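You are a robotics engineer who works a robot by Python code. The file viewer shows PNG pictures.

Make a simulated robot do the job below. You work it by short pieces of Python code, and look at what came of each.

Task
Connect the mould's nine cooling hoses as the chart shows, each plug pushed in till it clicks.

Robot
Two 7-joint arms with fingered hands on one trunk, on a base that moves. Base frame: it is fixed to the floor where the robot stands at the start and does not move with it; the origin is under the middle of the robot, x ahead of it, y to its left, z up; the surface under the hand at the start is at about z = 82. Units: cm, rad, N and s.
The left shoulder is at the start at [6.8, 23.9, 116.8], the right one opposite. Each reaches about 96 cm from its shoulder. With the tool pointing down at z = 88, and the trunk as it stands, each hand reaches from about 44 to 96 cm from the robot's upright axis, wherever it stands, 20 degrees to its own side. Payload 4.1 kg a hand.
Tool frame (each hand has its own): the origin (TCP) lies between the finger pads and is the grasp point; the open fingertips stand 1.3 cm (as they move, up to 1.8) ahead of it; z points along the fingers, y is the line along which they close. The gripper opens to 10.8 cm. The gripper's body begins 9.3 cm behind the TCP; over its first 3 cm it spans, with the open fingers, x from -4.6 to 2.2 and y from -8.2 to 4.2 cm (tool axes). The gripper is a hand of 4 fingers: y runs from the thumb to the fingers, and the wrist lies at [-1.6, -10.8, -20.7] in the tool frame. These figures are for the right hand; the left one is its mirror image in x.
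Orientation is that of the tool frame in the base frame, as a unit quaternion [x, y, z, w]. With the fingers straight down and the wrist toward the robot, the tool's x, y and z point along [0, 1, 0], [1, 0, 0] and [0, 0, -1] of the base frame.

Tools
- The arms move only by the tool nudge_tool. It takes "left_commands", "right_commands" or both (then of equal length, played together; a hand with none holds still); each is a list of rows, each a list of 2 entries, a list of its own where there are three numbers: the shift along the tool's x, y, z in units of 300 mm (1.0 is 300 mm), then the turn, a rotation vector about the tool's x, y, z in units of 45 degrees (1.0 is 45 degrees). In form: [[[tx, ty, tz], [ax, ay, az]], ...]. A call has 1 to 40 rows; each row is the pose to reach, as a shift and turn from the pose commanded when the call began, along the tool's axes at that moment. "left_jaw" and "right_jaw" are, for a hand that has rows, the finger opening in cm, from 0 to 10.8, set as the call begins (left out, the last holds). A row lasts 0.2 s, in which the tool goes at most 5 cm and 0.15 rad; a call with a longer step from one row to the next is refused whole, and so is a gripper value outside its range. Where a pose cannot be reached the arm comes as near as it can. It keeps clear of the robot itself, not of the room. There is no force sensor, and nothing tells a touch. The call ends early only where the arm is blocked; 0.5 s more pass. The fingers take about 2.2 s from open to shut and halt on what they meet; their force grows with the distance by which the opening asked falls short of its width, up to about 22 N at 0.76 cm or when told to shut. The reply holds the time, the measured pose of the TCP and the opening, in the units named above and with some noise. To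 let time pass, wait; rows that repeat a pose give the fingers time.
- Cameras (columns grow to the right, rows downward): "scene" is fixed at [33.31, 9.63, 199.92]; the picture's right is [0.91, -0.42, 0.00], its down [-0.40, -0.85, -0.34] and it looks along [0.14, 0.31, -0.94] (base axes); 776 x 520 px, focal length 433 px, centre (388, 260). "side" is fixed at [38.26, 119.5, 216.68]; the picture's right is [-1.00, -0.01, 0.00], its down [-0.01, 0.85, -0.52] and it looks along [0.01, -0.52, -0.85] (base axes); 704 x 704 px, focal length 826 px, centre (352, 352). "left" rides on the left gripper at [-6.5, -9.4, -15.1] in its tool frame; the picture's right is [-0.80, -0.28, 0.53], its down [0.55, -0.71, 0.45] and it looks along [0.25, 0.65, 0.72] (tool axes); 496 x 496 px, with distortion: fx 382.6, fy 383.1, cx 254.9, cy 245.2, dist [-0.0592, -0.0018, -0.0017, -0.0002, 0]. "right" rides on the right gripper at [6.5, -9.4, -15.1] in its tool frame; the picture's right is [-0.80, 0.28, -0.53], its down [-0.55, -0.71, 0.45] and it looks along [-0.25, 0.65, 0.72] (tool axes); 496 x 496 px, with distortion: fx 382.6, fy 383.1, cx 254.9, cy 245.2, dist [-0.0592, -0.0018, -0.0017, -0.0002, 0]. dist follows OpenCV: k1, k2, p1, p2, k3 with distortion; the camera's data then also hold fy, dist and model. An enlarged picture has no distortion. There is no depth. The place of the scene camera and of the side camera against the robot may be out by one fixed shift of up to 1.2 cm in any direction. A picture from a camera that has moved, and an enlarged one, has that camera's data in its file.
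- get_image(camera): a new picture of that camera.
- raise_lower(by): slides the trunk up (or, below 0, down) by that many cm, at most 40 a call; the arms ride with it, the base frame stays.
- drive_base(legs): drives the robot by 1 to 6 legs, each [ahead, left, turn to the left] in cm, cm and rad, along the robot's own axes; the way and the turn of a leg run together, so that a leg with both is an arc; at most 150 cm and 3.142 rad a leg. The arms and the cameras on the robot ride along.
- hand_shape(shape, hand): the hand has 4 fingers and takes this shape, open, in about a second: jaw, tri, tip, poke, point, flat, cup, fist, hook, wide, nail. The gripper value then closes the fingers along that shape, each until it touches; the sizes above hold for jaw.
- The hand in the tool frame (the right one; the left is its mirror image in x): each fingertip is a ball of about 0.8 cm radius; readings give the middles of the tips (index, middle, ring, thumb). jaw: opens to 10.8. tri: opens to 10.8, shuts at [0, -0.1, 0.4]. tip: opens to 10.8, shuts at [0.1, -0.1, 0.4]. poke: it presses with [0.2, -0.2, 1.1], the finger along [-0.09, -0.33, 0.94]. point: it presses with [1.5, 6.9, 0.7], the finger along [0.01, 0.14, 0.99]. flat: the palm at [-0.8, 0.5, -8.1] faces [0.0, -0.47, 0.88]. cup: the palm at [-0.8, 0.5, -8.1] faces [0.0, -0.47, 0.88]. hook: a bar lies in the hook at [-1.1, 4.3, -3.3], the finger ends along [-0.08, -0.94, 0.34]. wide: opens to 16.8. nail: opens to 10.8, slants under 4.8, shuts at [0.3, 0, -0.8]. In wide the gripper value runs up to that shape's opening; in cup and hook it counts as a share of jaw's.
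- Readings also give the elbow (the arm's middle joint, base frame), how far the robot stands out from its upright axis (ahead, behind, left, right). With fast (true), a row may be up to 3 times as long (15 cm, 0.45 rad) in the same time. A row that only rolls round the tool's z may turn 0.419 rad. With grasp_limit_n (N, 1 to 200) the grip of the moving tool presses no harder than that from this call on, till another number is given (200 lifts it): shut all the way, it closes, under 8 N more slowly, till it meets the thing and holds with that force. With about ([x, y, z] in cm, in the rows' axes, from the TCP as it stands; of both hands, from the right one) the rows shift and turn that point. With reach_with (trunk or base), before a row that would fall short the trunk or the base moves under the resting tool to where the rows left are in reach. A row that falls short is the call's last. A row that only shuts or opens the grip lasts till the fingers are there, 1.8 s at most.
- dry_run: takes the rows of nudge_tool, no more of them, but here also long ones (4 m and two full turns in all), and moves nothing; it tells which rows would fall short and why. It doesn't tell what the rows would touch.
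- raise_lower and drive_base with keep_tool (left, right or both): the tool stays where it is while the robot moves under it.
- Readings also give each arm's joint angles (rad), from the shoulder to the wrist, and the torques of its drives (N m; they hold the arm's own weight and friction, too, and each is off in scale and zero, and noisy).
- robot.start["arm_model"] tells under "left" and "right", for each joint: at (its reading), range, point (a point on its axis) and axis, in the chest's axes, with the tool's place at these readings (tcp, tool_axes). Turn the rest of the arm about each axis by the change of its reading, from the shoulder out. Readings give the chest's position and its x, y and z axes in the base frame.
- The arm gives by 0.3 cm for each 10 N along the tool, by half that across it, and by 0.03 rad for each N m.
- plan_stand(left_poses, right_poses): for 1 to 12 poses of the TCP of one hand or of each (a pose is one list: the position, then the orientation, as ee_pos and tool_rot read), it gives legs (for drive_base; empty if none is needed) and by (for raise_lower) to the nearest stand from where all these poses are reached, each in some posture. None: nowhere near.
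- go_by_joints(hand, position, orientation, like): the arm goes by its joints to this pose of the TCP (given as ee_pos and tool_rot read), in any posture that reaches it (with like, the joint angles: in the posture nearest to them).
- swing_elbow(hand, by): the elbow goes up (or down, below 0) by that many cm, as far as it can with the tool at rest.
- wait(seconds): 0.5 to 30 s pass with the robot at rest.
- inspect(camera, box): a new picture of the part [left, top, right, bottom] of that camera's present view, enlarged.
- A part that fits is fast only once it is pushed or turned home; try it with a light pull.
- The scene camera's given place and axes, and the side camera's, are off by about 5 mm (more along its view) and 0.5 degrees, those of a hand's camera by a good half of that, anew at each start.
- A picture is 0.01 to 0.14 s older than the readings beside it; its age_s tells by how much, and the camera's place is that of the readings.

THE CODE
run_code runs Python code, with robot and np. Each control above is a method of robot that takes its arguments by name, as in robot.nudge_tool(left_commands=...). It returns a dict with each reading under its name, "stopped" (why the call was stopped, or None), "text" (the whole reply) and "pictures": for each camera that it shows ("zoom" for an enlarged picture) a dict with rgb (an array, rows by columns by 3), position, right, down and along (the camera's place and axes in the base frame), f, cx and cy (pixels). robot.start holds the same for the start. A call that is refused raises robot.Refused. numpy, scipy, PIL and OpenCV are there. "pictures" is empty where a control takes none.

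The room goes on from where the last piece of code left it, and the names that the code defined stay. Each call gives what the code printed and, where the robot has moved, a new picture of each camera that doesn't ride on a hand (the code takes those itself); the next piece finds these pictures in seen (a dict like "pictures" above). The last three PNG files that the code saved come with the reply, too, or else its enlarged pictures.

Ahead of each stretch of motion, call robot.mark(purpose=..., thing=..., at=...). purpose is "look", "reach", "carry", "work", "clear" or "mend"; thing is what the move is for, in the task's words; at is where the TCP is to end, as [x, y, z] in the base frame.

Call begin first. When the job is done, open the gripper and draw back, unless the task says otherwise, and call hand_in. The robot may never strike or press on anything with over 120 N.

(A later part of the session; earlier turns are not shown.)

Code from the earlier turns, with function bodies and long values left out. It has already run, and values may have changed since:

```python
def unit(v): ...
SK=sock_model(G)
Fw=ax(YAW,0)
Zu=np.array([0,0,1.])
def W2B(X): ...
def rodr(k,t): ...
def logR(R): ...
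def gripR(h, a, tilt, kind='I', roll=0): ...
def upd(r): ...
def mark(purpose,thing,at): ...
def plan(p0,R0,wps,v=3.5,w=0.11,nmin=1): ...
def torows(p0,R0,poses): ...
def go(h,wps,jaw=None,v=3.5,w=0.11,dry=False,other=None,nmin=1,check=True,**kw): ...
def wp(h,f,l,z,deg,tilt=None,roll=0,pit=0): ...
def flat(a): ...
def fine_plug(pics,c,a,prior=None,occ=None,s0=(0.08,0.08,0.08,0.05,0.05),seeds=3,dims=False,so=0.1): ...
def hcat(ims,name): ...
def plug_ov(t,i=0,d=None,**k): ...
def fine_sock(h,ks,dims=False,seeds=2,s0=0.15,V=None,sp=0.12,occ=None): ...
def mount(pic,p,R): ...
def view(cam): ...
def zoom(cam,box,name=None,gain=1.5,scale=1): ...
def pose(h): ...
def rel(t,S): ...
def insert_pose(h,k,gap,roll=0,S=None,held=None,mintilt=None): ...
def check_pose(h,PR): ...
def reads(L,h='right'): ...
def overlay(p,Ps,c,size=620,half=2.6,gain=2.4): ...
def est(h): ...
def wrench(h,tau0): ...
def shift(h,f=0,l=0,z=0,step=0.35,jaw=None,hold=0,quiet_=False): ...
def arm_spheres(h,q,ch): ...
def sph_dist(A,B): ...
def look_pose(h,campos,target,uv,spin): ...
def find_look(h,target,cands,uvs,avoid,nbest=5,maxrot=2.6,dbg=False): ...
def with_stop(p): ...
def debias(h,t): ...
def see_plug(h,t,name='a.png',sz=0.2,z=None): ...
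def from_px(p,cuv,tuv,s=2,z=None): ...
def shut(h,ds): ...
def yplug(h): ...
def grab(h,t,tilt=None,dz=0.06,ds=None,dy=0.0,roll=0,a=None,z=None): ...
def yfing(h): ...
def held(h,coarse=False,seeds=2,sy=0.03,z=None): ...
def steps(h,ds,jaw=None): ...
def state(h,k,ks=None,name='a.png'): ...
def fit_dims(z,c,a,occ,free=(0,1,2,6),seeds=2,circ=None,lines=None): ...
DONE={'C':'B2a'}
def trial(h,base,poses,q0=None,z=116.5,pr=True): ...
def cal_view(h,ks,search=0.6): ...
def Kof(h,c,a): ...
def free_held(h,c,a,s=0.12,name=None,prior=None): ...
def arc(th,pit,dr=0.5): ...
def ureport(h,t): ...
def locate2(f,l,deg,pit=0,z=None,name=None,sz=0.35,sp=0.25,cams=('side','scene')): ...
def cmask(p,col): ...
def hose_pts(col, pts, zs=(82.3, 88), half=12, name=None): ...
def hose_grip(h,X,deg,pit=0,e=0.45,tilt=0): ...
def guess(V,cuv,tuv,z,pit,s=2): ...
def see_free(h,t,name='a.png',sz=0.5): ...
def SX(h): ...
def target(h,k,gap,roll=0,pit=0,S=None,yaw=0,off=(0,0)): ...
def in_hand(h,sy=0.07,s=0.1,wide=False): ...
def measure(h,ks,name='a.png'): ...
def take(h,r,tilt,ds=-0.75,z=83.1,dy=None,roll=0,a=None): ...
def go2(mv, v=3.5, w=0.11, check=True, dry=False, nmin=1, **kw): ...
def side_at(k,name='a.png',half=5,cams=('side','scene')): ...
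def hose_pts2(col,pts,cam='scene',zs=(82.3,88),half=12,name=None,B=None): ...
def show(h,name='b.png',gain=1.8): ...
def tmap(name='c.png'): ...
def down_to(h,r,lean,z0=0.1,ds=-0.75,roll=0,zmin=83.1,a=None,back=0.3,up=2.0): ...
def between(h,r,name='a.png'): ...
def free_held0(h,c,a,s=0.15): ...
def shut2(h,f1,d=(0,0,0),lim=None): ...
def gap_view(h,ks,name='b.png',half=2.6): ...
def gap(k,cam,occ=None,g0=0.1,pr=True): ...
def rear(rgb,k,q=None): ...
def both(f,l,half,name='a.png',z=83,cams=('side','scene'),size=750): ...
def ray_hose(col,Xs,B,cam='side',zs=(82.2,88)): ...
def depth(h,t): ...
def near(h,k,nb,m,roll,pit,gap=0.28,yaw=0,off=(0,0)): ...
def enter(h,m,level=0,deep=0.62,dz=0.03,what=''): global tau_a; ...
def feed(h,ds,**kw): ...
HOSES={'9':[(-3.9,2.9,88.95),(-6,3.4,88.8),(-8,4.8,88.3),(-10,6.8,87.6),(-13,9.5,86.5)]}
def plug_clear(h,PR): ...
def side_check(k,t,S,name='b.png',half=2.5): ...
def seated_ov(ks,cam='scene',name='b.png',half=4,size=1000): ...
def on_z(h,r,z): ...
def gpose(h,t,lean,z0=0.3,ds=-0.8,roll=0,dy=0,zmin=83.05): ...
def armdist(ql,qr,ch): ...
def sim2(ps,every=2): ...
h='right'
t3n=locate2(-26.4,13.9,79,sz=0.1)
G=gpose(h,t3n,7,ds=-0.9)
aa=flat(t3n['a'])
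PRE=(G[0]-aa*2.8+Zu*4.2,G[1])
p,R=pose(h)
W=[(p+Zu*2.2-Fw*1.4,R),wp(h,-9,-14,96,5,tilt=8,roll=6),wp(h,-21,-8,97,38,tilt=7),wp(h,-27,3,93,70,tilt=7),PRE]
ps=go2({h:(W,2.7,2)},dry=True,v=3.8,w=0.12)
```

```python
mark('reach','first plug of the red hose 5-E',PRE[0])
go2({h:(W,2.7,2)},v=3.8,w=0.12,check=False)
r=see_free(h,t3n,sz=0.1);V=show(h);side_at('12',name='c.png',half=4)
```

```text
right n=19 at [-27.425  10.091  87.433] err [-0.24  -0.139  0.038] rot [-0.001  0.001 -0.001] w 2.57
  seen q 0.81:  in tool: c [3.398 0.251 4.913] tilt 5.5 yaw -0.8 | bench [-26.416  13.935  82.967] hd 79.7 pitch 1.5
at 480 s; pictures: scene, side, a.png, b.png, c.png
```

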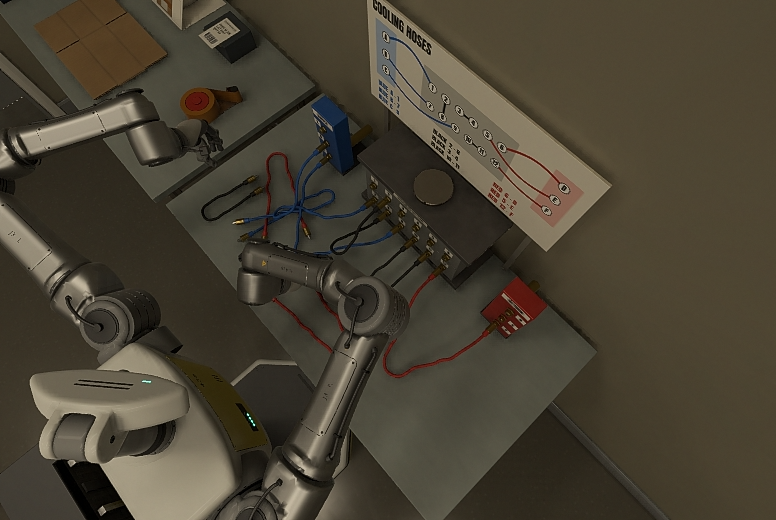

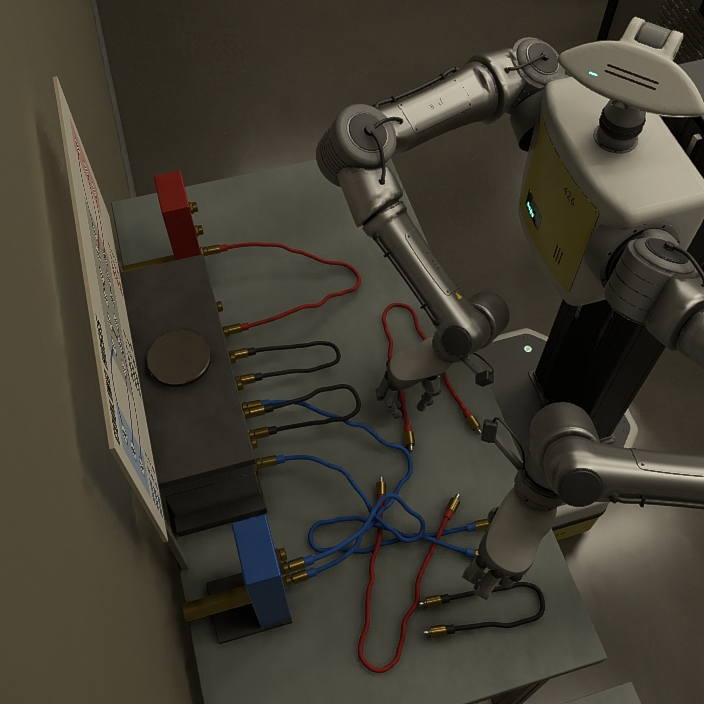

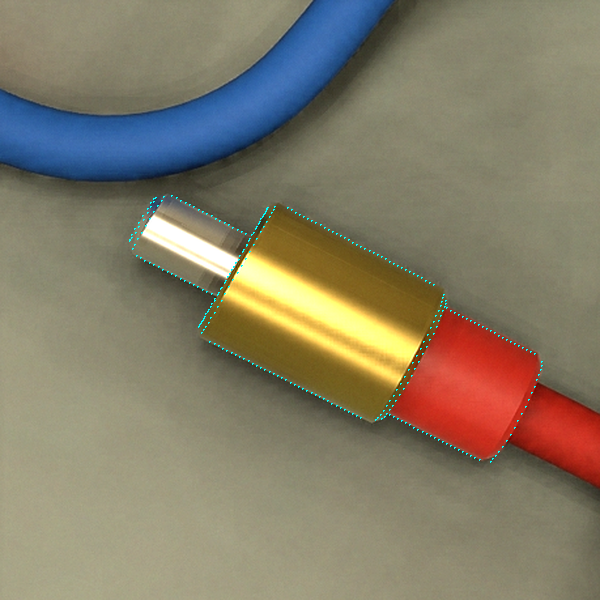

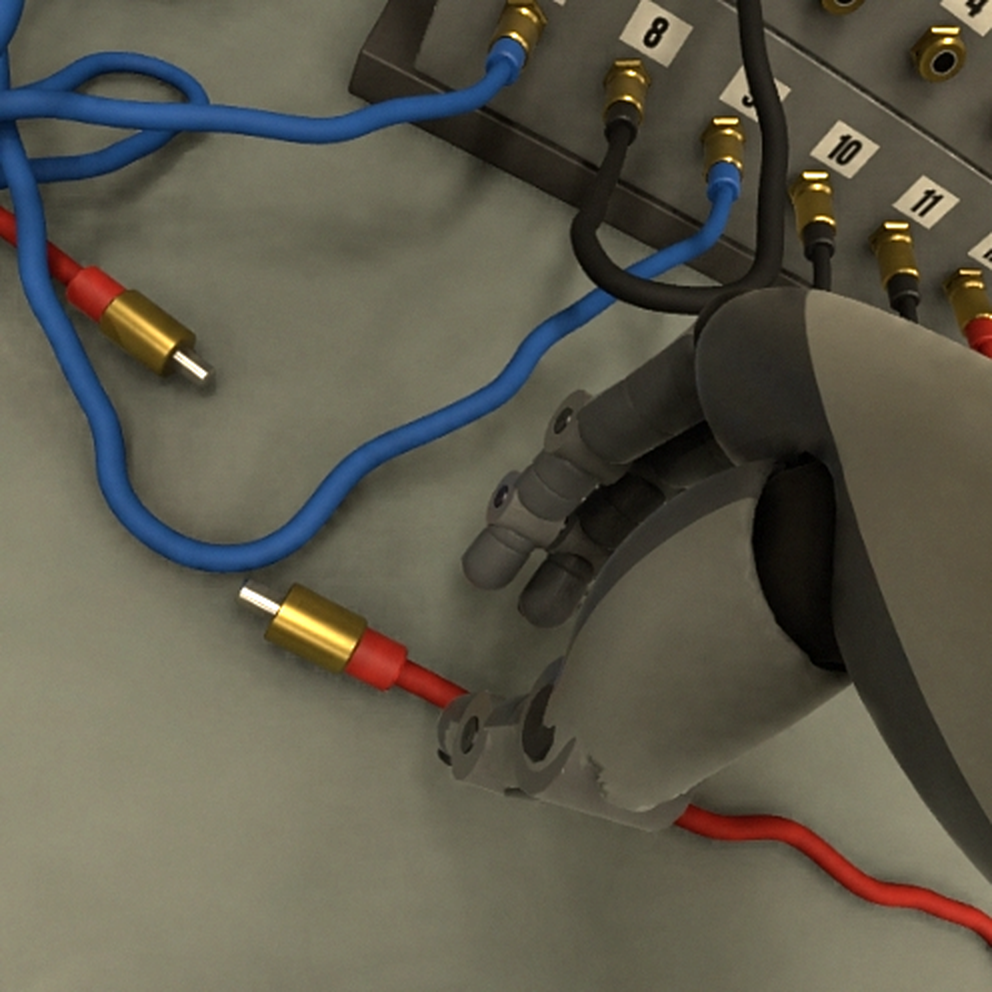

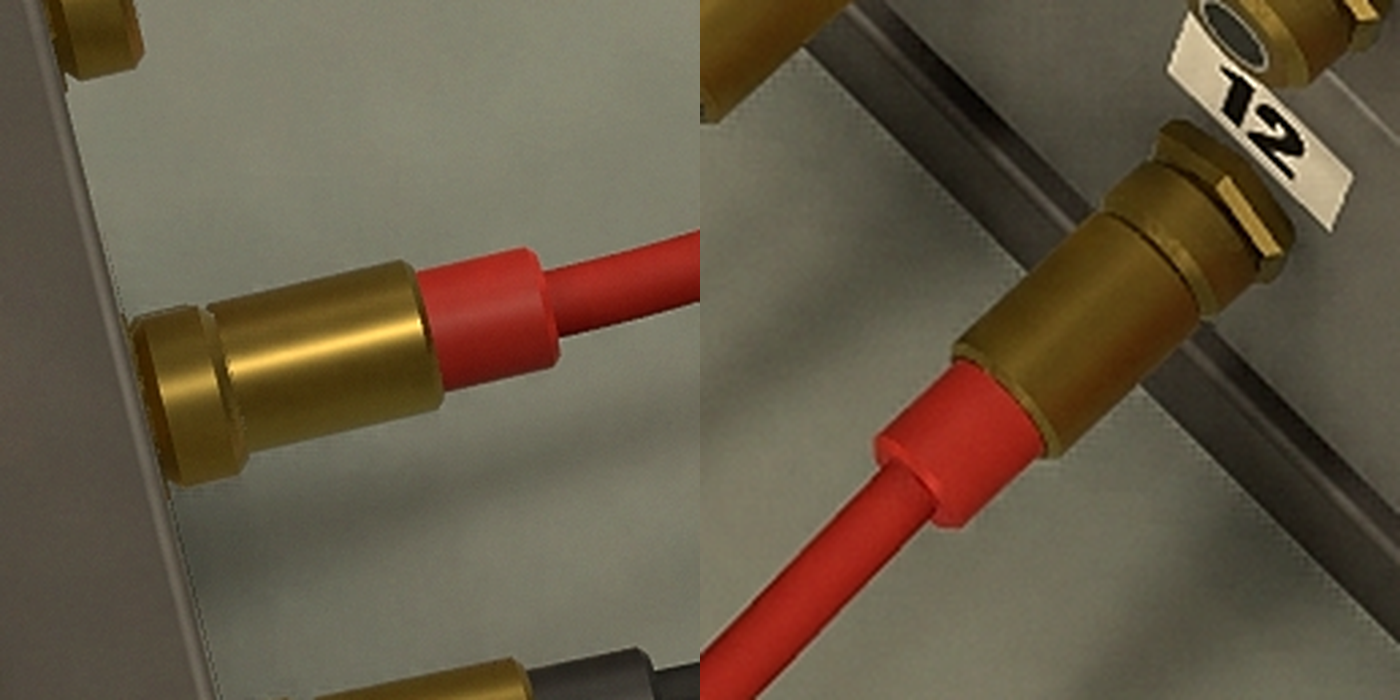

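```python
mark('reach','first plug of the red hose 5-E',gpose(h,r,5.5,ds=-0.9)[0])
f1=down_to(h,r,5.5,z0=0.35,ds=-0.95,zmin=83.05,back=1.0,up=1.6);V=show(h)
```

```text
right n=5 at [-26.698  13.006  83.348] err [-0.057  0.03   0.057] rot [-0.003 -0.004  0.003] w 2.59
  force [-0.8  0.9 -6.7]
  free q 0.80 w 2.59  in tool: c [0.947 0.156 0.459] tilt 5.4 yaw 0.3 | bench [-26.369  13.948  82.979] hd 79.6 pitch -0.1
  axis at the thumb (y,z) [0.152 0.369] s -0.95 tips below the axis (index, middle, thumb) [0.027 0.076 0.002] tips y [ 2.1   1.96 -2.16]
at 481 s; pictures: scene, side, a.png, b.png
```

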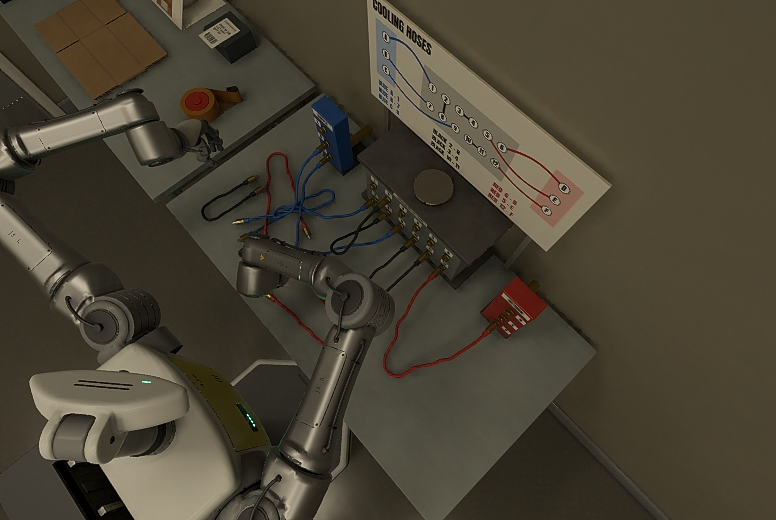

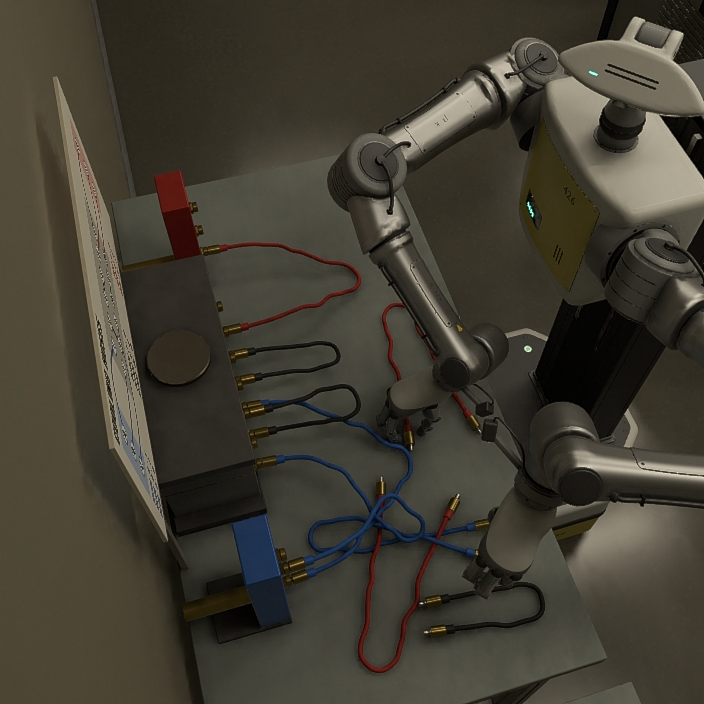

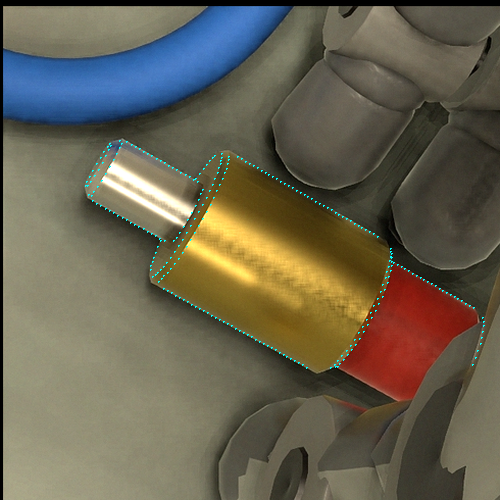

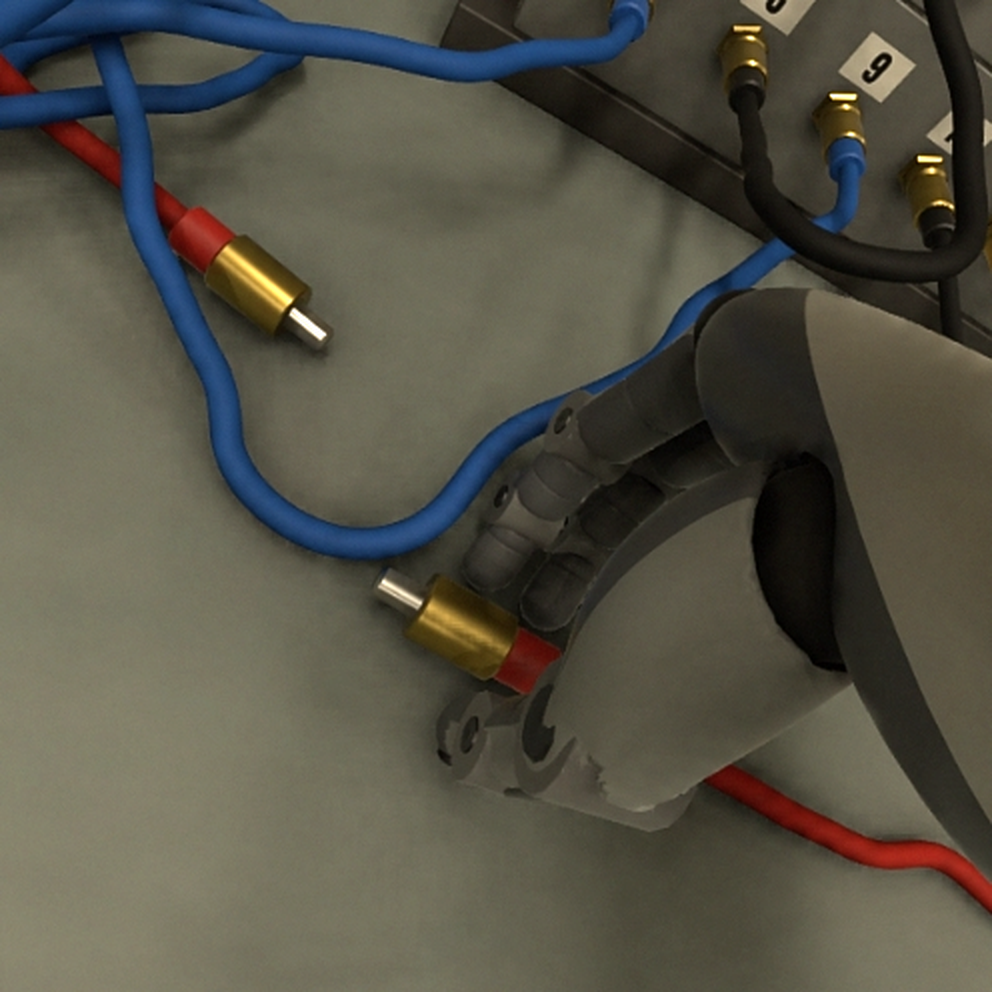

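```python
t=shut2(h,f1,d=(0,0,0),lim=200)
p,R=pose(h);P=target(h,'E',1.5,0,7,off=(0,0.35));print(W2B(P[0]))
W=[wp(h,-27.2,9,90,72,tilt=7),wp(h,-26,1,96,55,tilt=8),wp(h,-21.5,-12,98.5,32,tilt=9),wp(h,-14,-27,97,10,tilt=10),P]
n,fn=plan(p,R,W,4.2,0.13,1);ps={h:fn(n)};sim2(ps,2)
print([plug_clear(h,PR) for PR in ps[h]])
go(h,W,v=4.2,w=0.13,dry=True)
```

```text
shut: force [ 0.9  0.6 -0.1] [[1.0, 1.33, 0.49], [-0.93, 1.31, 0.33], [-2.7, -0.78, -6.12], [0.07, -1.5, 0.29]]
  t 482.3 held q 0.74 K 0.14 w 1.15  in tool: c [ 0.942 -0.025  0.496] tilt 4.9 yaw -2.5 | bench [-26.573  13.98   82.922] hd 82.4 pitch 0.3
  tips below the axis [-0.011 -0.005 -0.131]
[ -4.913 -34.016  94.82 ]
0  right [-26.9  12.4  84.8] e0.00 mg0.40 hand:('bench', 4.7) (12.2, 'wrist', 'wrist')
2  right [-27.2   8.4  90.7] e0.00 mg0.46 hand:('bench', 10.6) (12.1, 'wrist', 'wrist')
4  right [-26.2   2.1  95.5] e0.00 mg0.35 hand:('bench', 15.4) (15.7, 'wrist', 'wrist')
6  right [-24.2  -5.2  97.7] e0.00 mg0.28 hand:('bench', 17.6) (22.2, 'wrist', 'fore')
8  right [-21.2 -12.6  98.5] e0.00 mg0.25 hand:('s6', 18.3) (29.2, 'wrist', 'wrist')
10  right [-18.1 -20.   98. ] e0.00 mg0.26 hand:('plate', 16.4) (35.5, 'wrist', 'wrist')
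12  right [-14.1 -26.8  97. ] e0.00 mg0.27 hand:('sD', 12.2) (41.3, 'wrist', 'wrist')
14  right [ -8.3 -32.   95.7] e0.00 mg0.31 hand:('sD', 6.3) (47.5, 'wrist', 'wrist')
16  right [ -4.9 -34.   94.8] e0.00 mg0.34 hand:('sD', 3.7) (50.6, 'wrist', 'wrist')
[{}, {'h2': 2.2}, {}, {}, {}, {}, {}, {}, {}, {}, {}, {}, {}, {}, {}, {}, {}]
17 rows: every row is in reach
right fingertips at the last pose, as now bent (base frame): [[63.9, 14.0, 94.2], [62.1, 13.6, 94.0], [58.6, 14.8, 100.0], [62.2, 16.5, 94.2]]
at 482 s; pictures: scene, side, a.png
```

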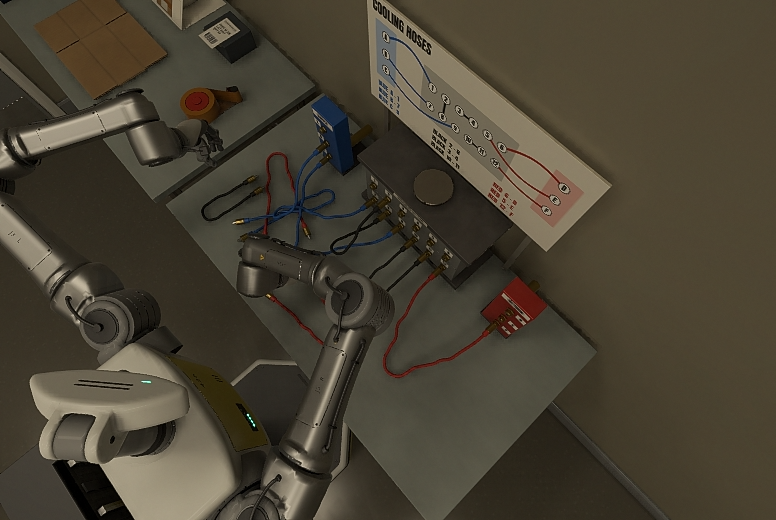

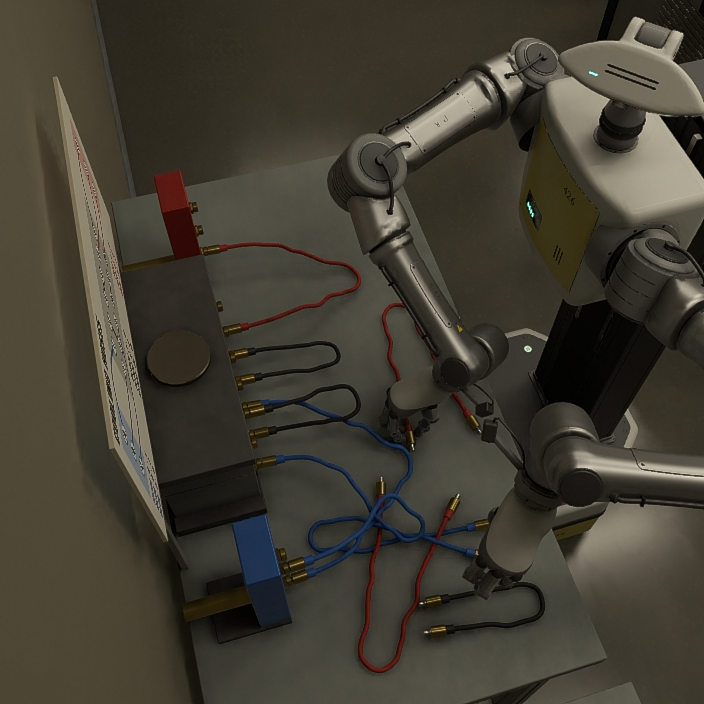

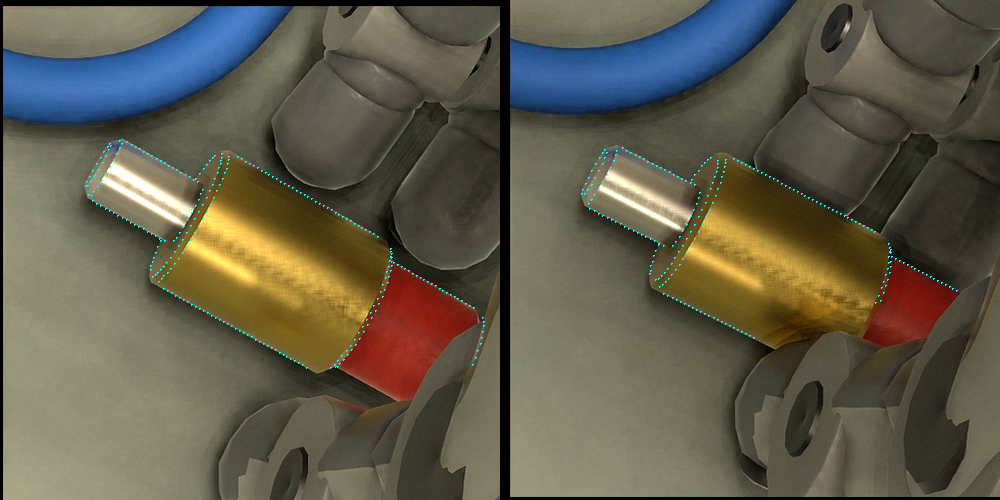

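```python
mark('carry','red hose plug to socket E',P[0])
go(h,W,v=4.2,w=0.13,check=False)
m=measure(h,['E','D']);depth(h,m['t']);tmap()
```

```text
right n=17 at [ -4.903 -34.202  94.317] err [ 0.01  -0.186 -0.503] rot [-0.004  0.005 -0.004] w 0.87
  sock ['E', 'D'] d(f,l,z) [-0.226  0.03   0.017]  q 0.82
  t 486.2 held q 0.82 K 0.25 w 0.87  in tool: c [0.996 0.03  0.521] tilt 2.3 yaw -2.7 | bench [ -3.825 -34.282  94.006] hd -0.0 pitch 9.2
  pin tip from the mouth: f -1.22 l -0.28 z -0.10 | yaw -0.0 pitch 9.2
  tips below the axis [ 0.049 -0.202 -0.126] [[0.98, 1.27, 0.57], [-0.93, 1.12, 0.24], [-0.11, -1.4, 0.35]]
at 486 s; pictures: scene, side, a.png, c.png
```

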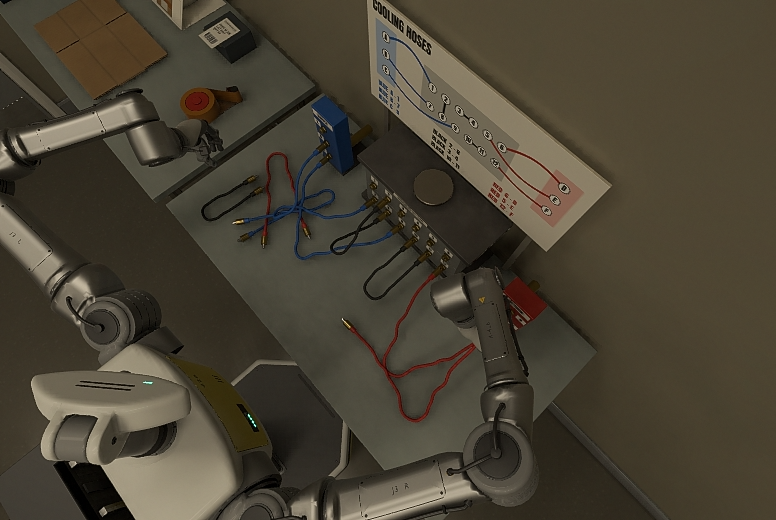

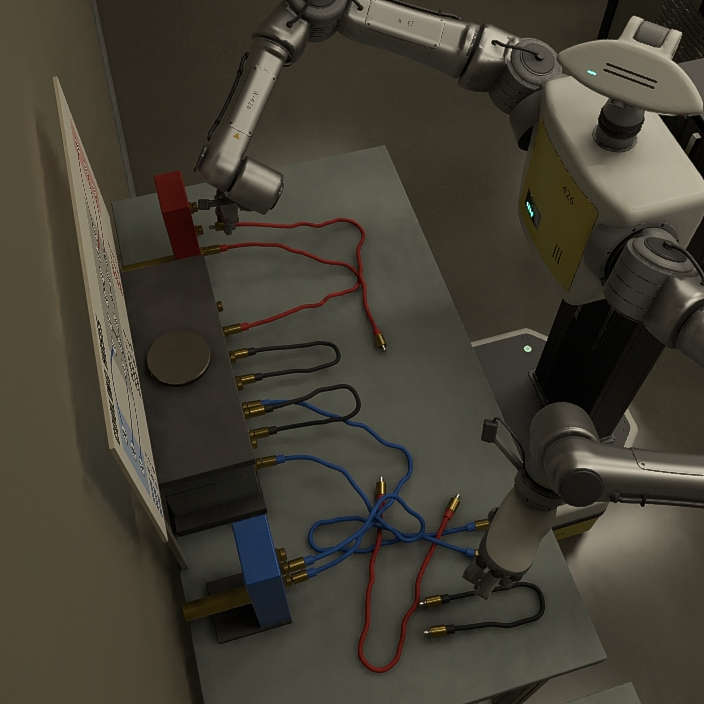

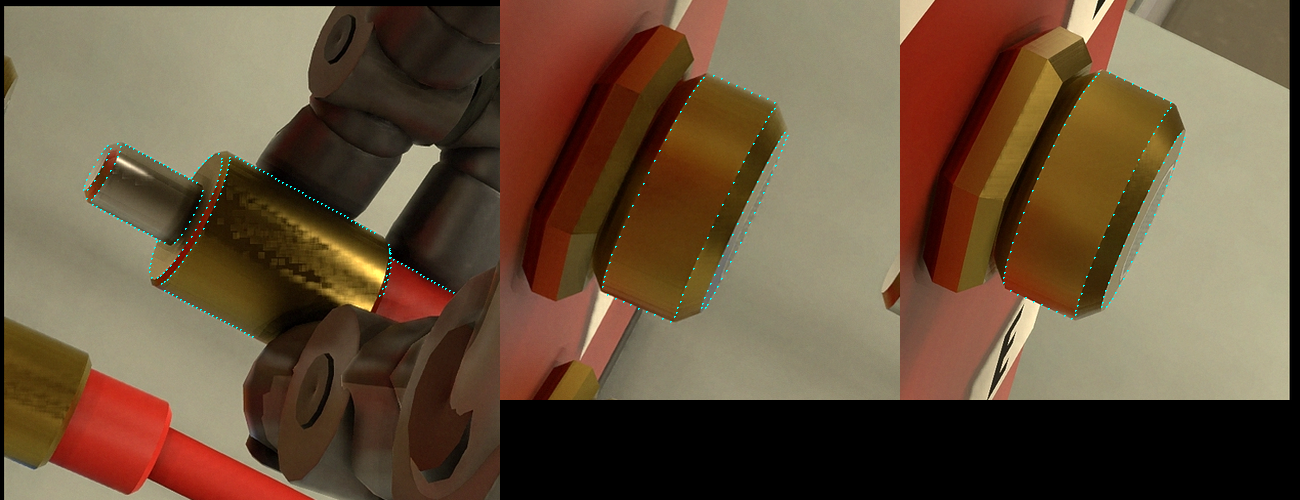

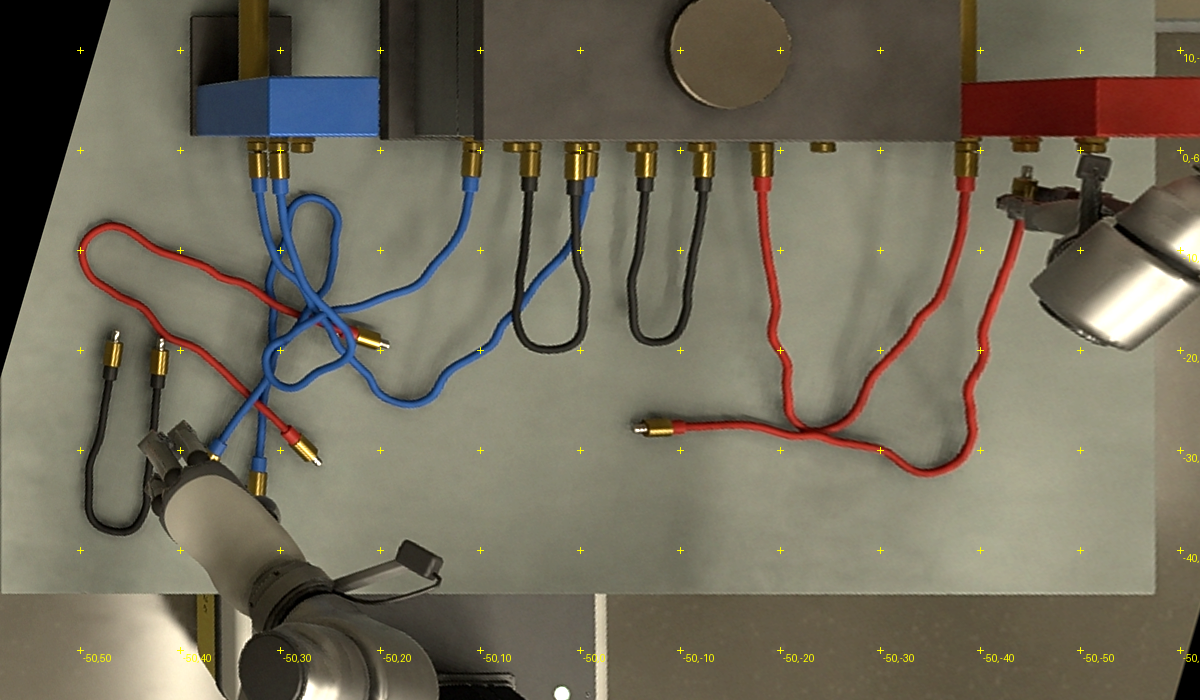

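```python
for pit in(0,2): check_pose(h,target(h,'E',-1.2,0,pit))
m=near(h,'E','D',m,0,6.5)
```

```text
pose check: err 0.000 margin 0.32 wrist:return 7.6 fore:return 8.2 elbow:return 18.9 j7:return 2.3 cam:return 5.1 hand:sD 1.1
  pose check: err 0.000 margin 0.33 wrist:return 7.7 fore:return 8.2 elbow:return 19.1 j7:return 2.6 cam:return 5.1 hand:sD 1.2
right n=1 at [ -3.88  -33.871  94.566] err [ 0.078  0.056 -0.014] rot [ 0.01  -0.001  0.008] w 0.87
  sock ['E', 'D'] d(f,l,z) [-0.168 -0.006  0.033]  q 0.83
  t 487.0 held q 0.83 K 0.26 w 0.87  in tool: c [0.98  0.043 0.549] tilt 2.5 yaw -2.4 | bench [ -2.828 -33.949  94.177] hd 0.1 pitch 6.6
  pin tip from the mouth: f -0.27 l 0.10 z -0.05 | yaw 0.1 pitch 6.6
  tips below the axis [ 0.021 -0.225 -0.151] [[0.98, 1.27, 0.57], [-0.93, 1.12, 0.24], [-0.11, -1.4, 0.35]]
at 487 s; pictures: scene, side, a.png
```

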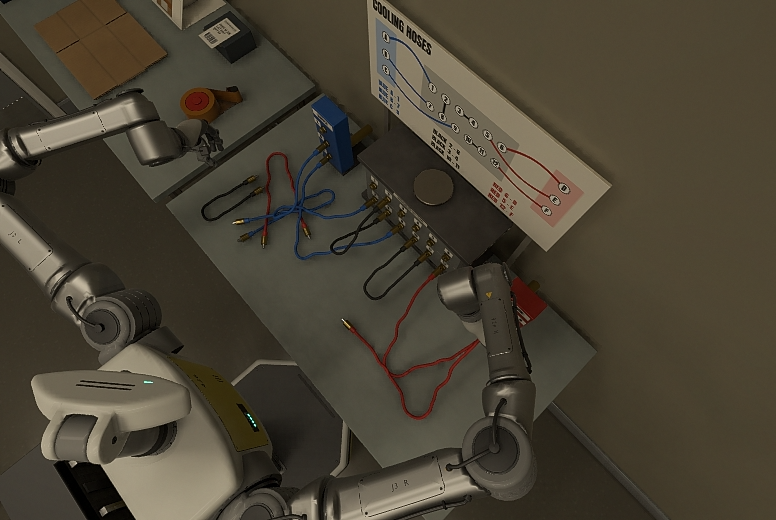

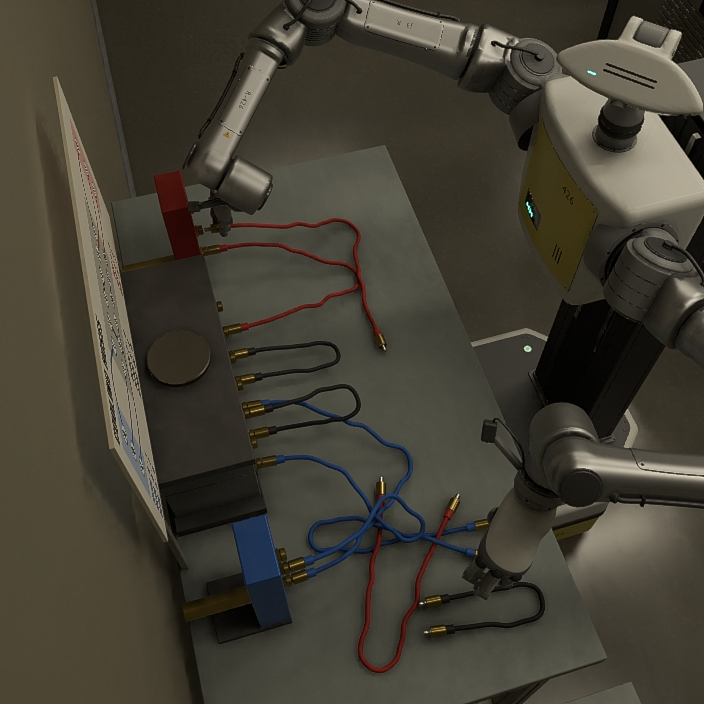

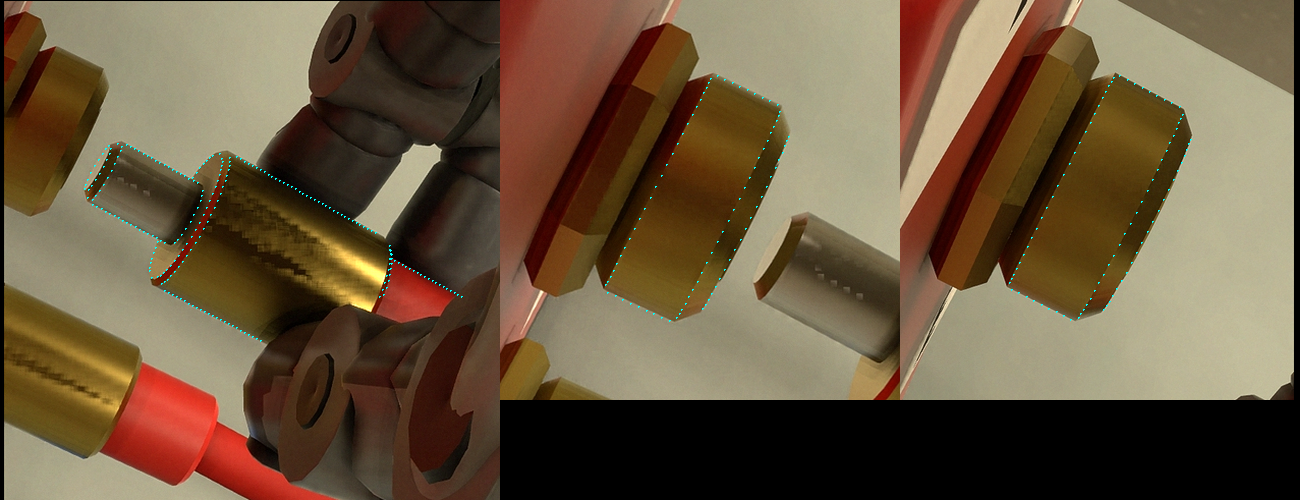

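```python
enter(h,m,level=2.5,what='red hose plug into socket E')
t=in_hand(h);depth(h,t);rel(t,m['S']);hcat([t['ov']],'b.png');side_at('E',name='a.png',half=3.5,cams=('side',))
```

```text
feed: asked [ 0.898 -0.097  0.232] went [ 0.742 -0.068  0.304] force change [6.2 0.3 0.4] total [6.2 0.3 0.4] w 0.86
  t 488.1 held q 0.73 K 0.27 w 0.86  in tool: c [0.928 0.036 0.711] tilt 0.7 yaw -3.1 | bench [ -2.133 -34.051  94.286] hd 0.8 pitch 5.4
  tips below the axis [-0.142 -0.448 -0.348] [[0.98, 1.27, 0.57], [-0.93, 1.12, 0.24], [-0.11, -1.4, 0.35]]
  pin tip from the mouth: f 0.43 l 0.02 z 0.01 | yaw 0.8 pitch 5.4
at 488 s; pictures: scene, side, b.png, a.png
```

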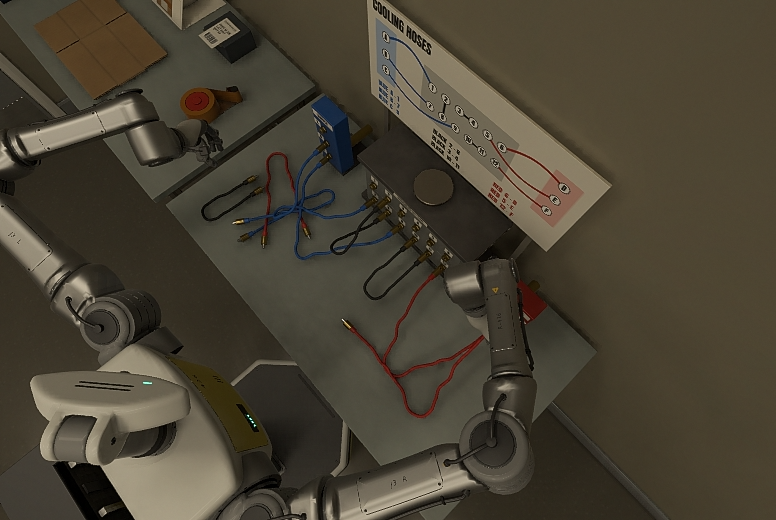

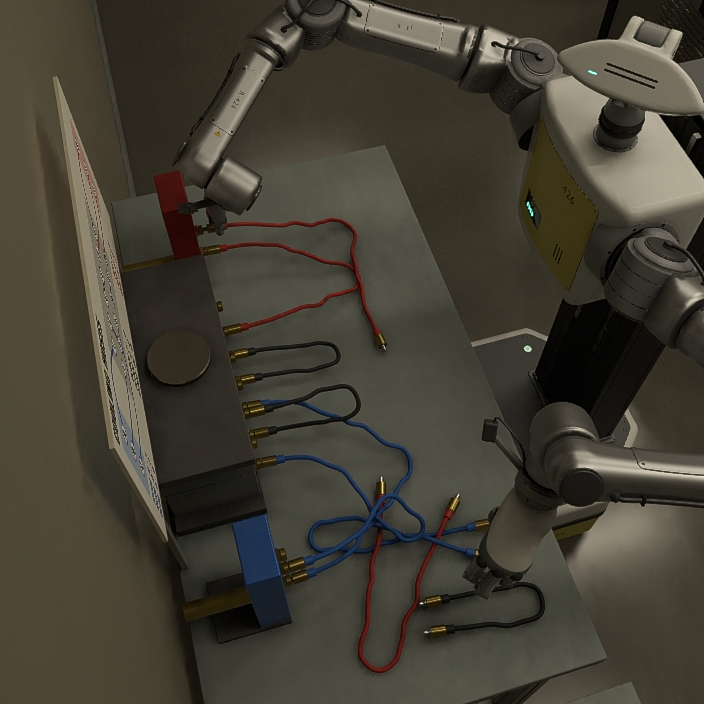

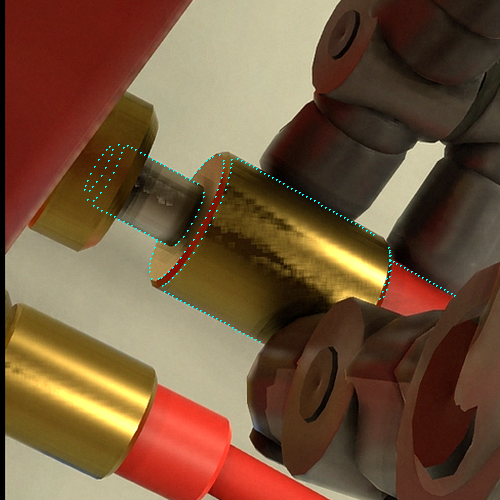

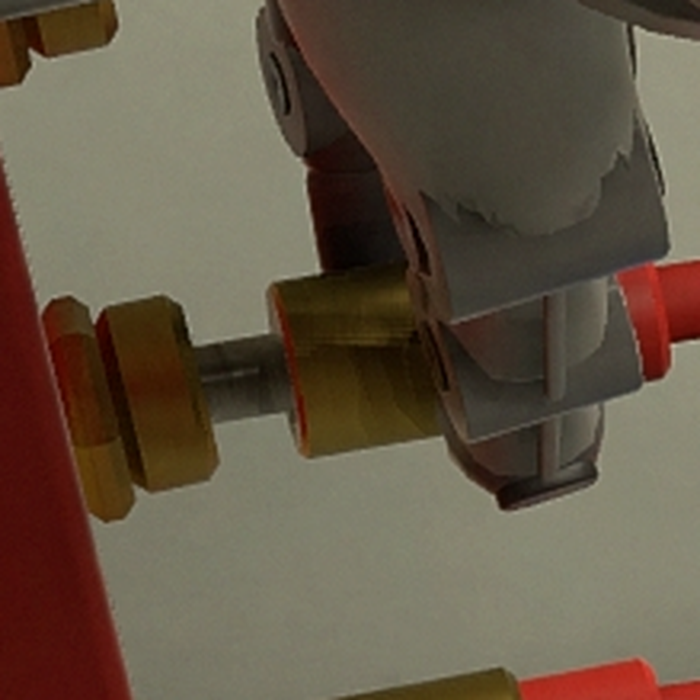

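```python
feed(h,[(0.3,0,0,.8),(0.6,0,0,1.6)])
t=in_hand(h);depth(h,t);rel(t,m['S']);hcat([t['ov']],'b.png');side_at('E',name='a.png',half=3.5,cams=('side',))
```

```text
feed: asked [0.612 0.    0.094] went [ 0.353 -0.005  0.022] force change [ 6.8  1.3 -0.7] total [13.   1.5 -0.2] w 0.85
  t 489.0 held q 0.68 K 0.25 w 0.85  in tool: c [0.884 0.057 0.728] tilt 0.4 yaw -2.8 | bench [ -1.988 -34.062  94.252] hd 0.3 pitch 4.0
  tips below the axis [-0.159 -0.445 -0.372] [[0.98, 1.27, 0.57], [-1.0, 1.2, 0.27], [-0.11, -1.4, 0.35]]
  pin tip from the mouth: f 0.58 l -0.01 z -0.08 | yaw 0.3 pitch 4.0
at 489 s; pictures: scene, side, b.png, a.png
```

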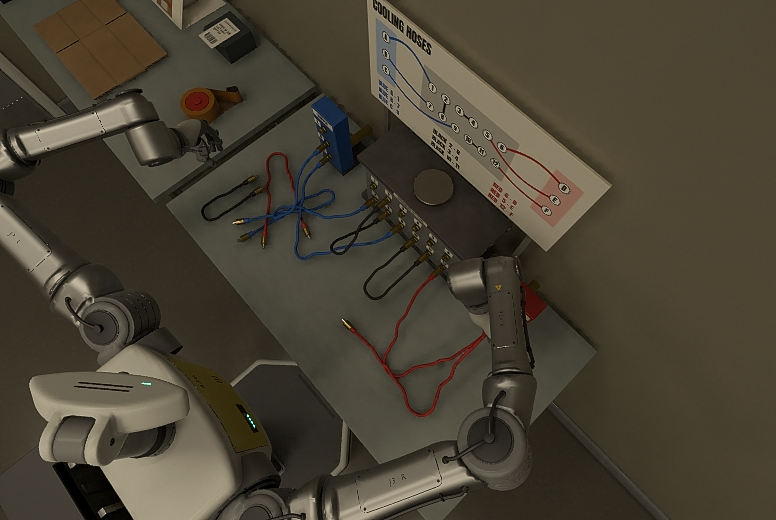

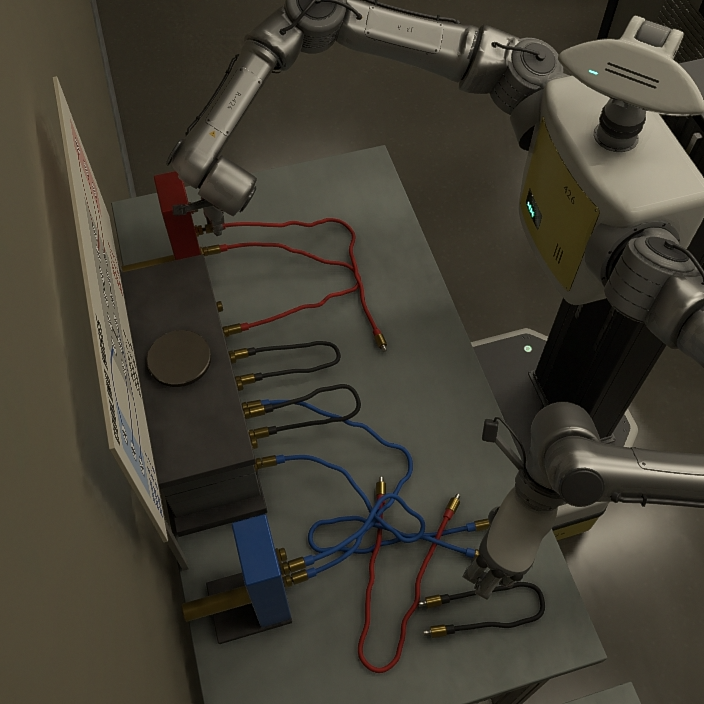

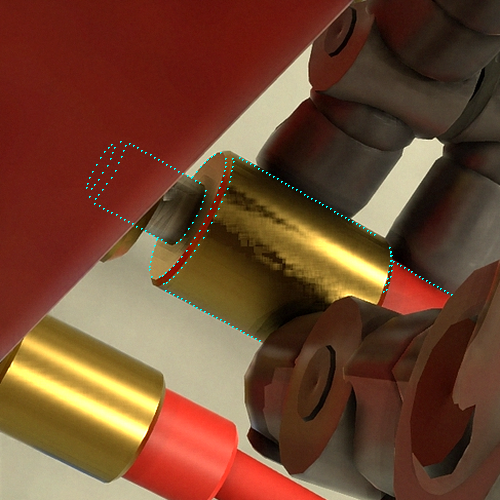

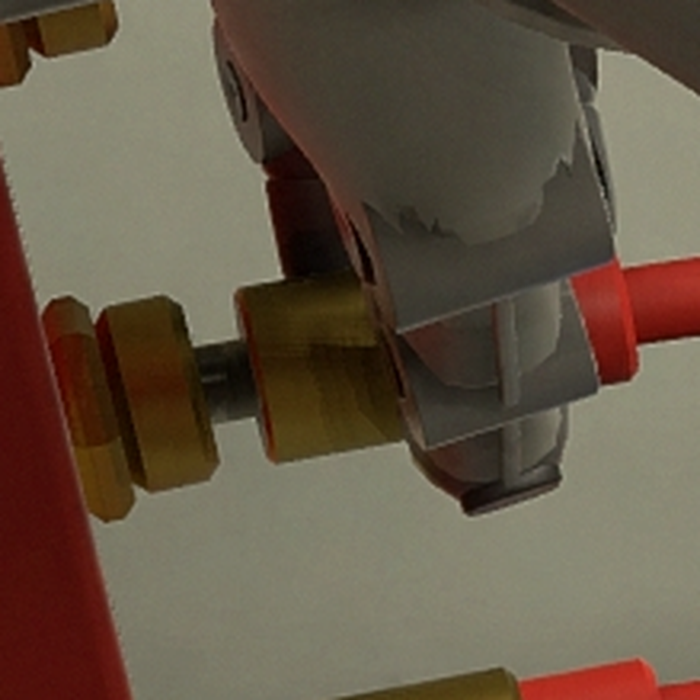

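```python
feed(h,[(0.3,0,0.02,.8),(0.6,0,0.03,1.4),(0.85,0,0.03,1.4)])
t=in_hand(h);depth(h,t);hcat([t['ov']],'b.png');side_at('E',name='a.png',half=3.5,cams=('side',))
```

```text
feed: asked [0.863 0.    0.111] went [0.547 0.022 0.347] force change [10.   1.2 -4.2] total [23.1  2.3 -4.1] w 0.85
  t 490.1 held q 0.37 K 0.26 w 0.85  in tool: c [0.418 0.052 0.918] tilt -10.3 yaw -5.6 | bench [ -1.727 -33.983  94.376] hd 3.0 pitch 12.9
  tips below the axis [-0.353 -0.813 -0.738] [[1.0, 1.19, 0.46], [-1.1, 1.05, 0.38], [0.03, -1.2, 0.25]]
at 490 s; pictures: scene, side, b.png, a.png
```

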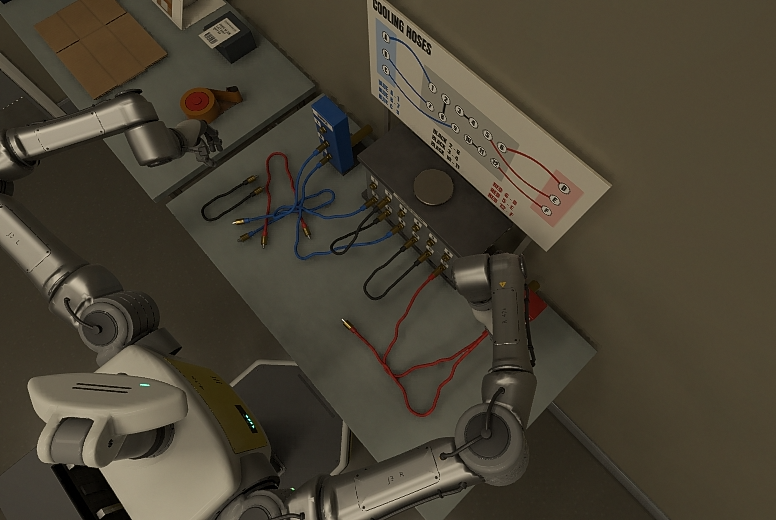

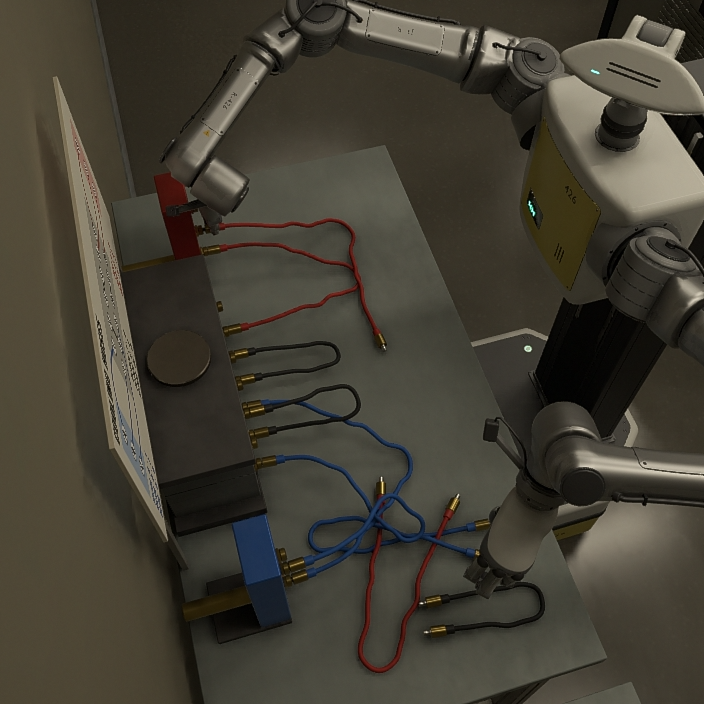

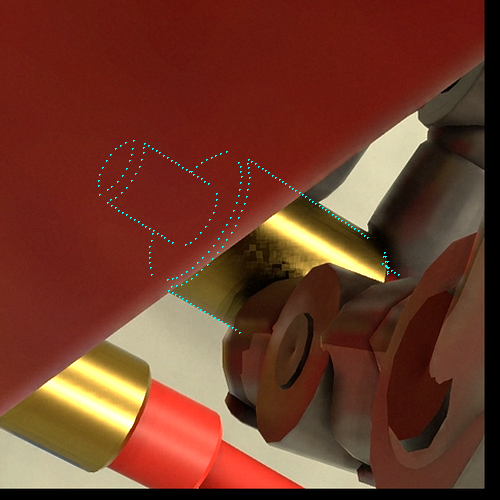

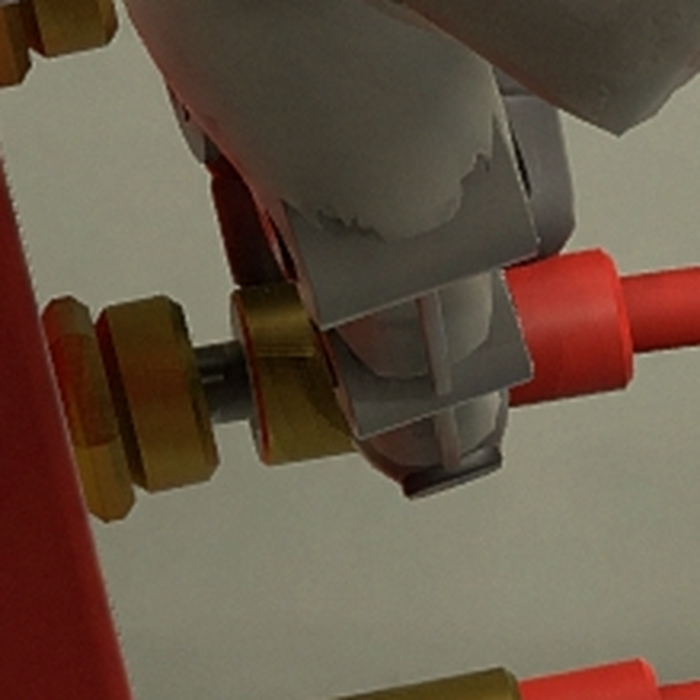

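```python
def regrip_back(h,k,g,ahead,low,S=None,lean=5.5,roll=0,z0=0.3,cx=1.85):
    # ahead/low: how far the commanded pose lies ahead of / below the measured one
    S=SK[k] if S is None else S;R1=gripR(h,Fw,np.radians(lean),roll=np.radians(roll)*SX(h))
    X=S-Fw*(g+1.2+cx)-Zu*0.05;p1=X-R1@np.array([0,{'left':-0.1,'right':0.05}[h],z0]);p,R=pose(h)
    d=p1-p-Fw*ahead+Zu*low;w=logR(R1@R.T);ps=[]
    for a,b in((0.25,0),(0.45,0.2),(0.75,0.6),(1,1)):
        ps.append((p+d*np.array(1)*0+(d@Fw)*Fw*a+(d-(d@Fw)*Fw)*b,rodr(unit(w),np.linalg.norm(w)*b)@R))
    mark('mend','regrip the plug in socket %s behind its shoulder'%k,p1)
    upd(robot.nudge_tool(**{h+'_commands':torows(p,R,ps),h+'_jaw':2.6}));print('at',W2B(pose(h)[0]),'wanted',W2B(p1))
    return between(h,dict(c=S-Fw*(1.2+g),a=Fw.copy()),name='b.png')
f1=regrip_back(h,'E',0.44,0.73,0.24,S=m['S'])
side_at('E',name='a.png',half=3.5,cams=('side',))
```

```text
at [ -3.945 -34.028  94.909] wanted [ -3.693 -33.99   94.753]
  free q 0.78 w 2.42  in tool: c [1.986 0.063 0.635] tilt 0.7 yaw -0.2 | bench [ -1.902 -34.094  94.489] hd 0.1 pitch 5.5
  axis at the thumb (y,z) [0.071 0.611] s -1.99 tips below the axis (index, middle, thumb) [-0.212 -0.2   -0.36 ] tips y [ 1.96  2.02 -2.11]
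at 492 s; pictures: scene, side, b.png, a.png
```

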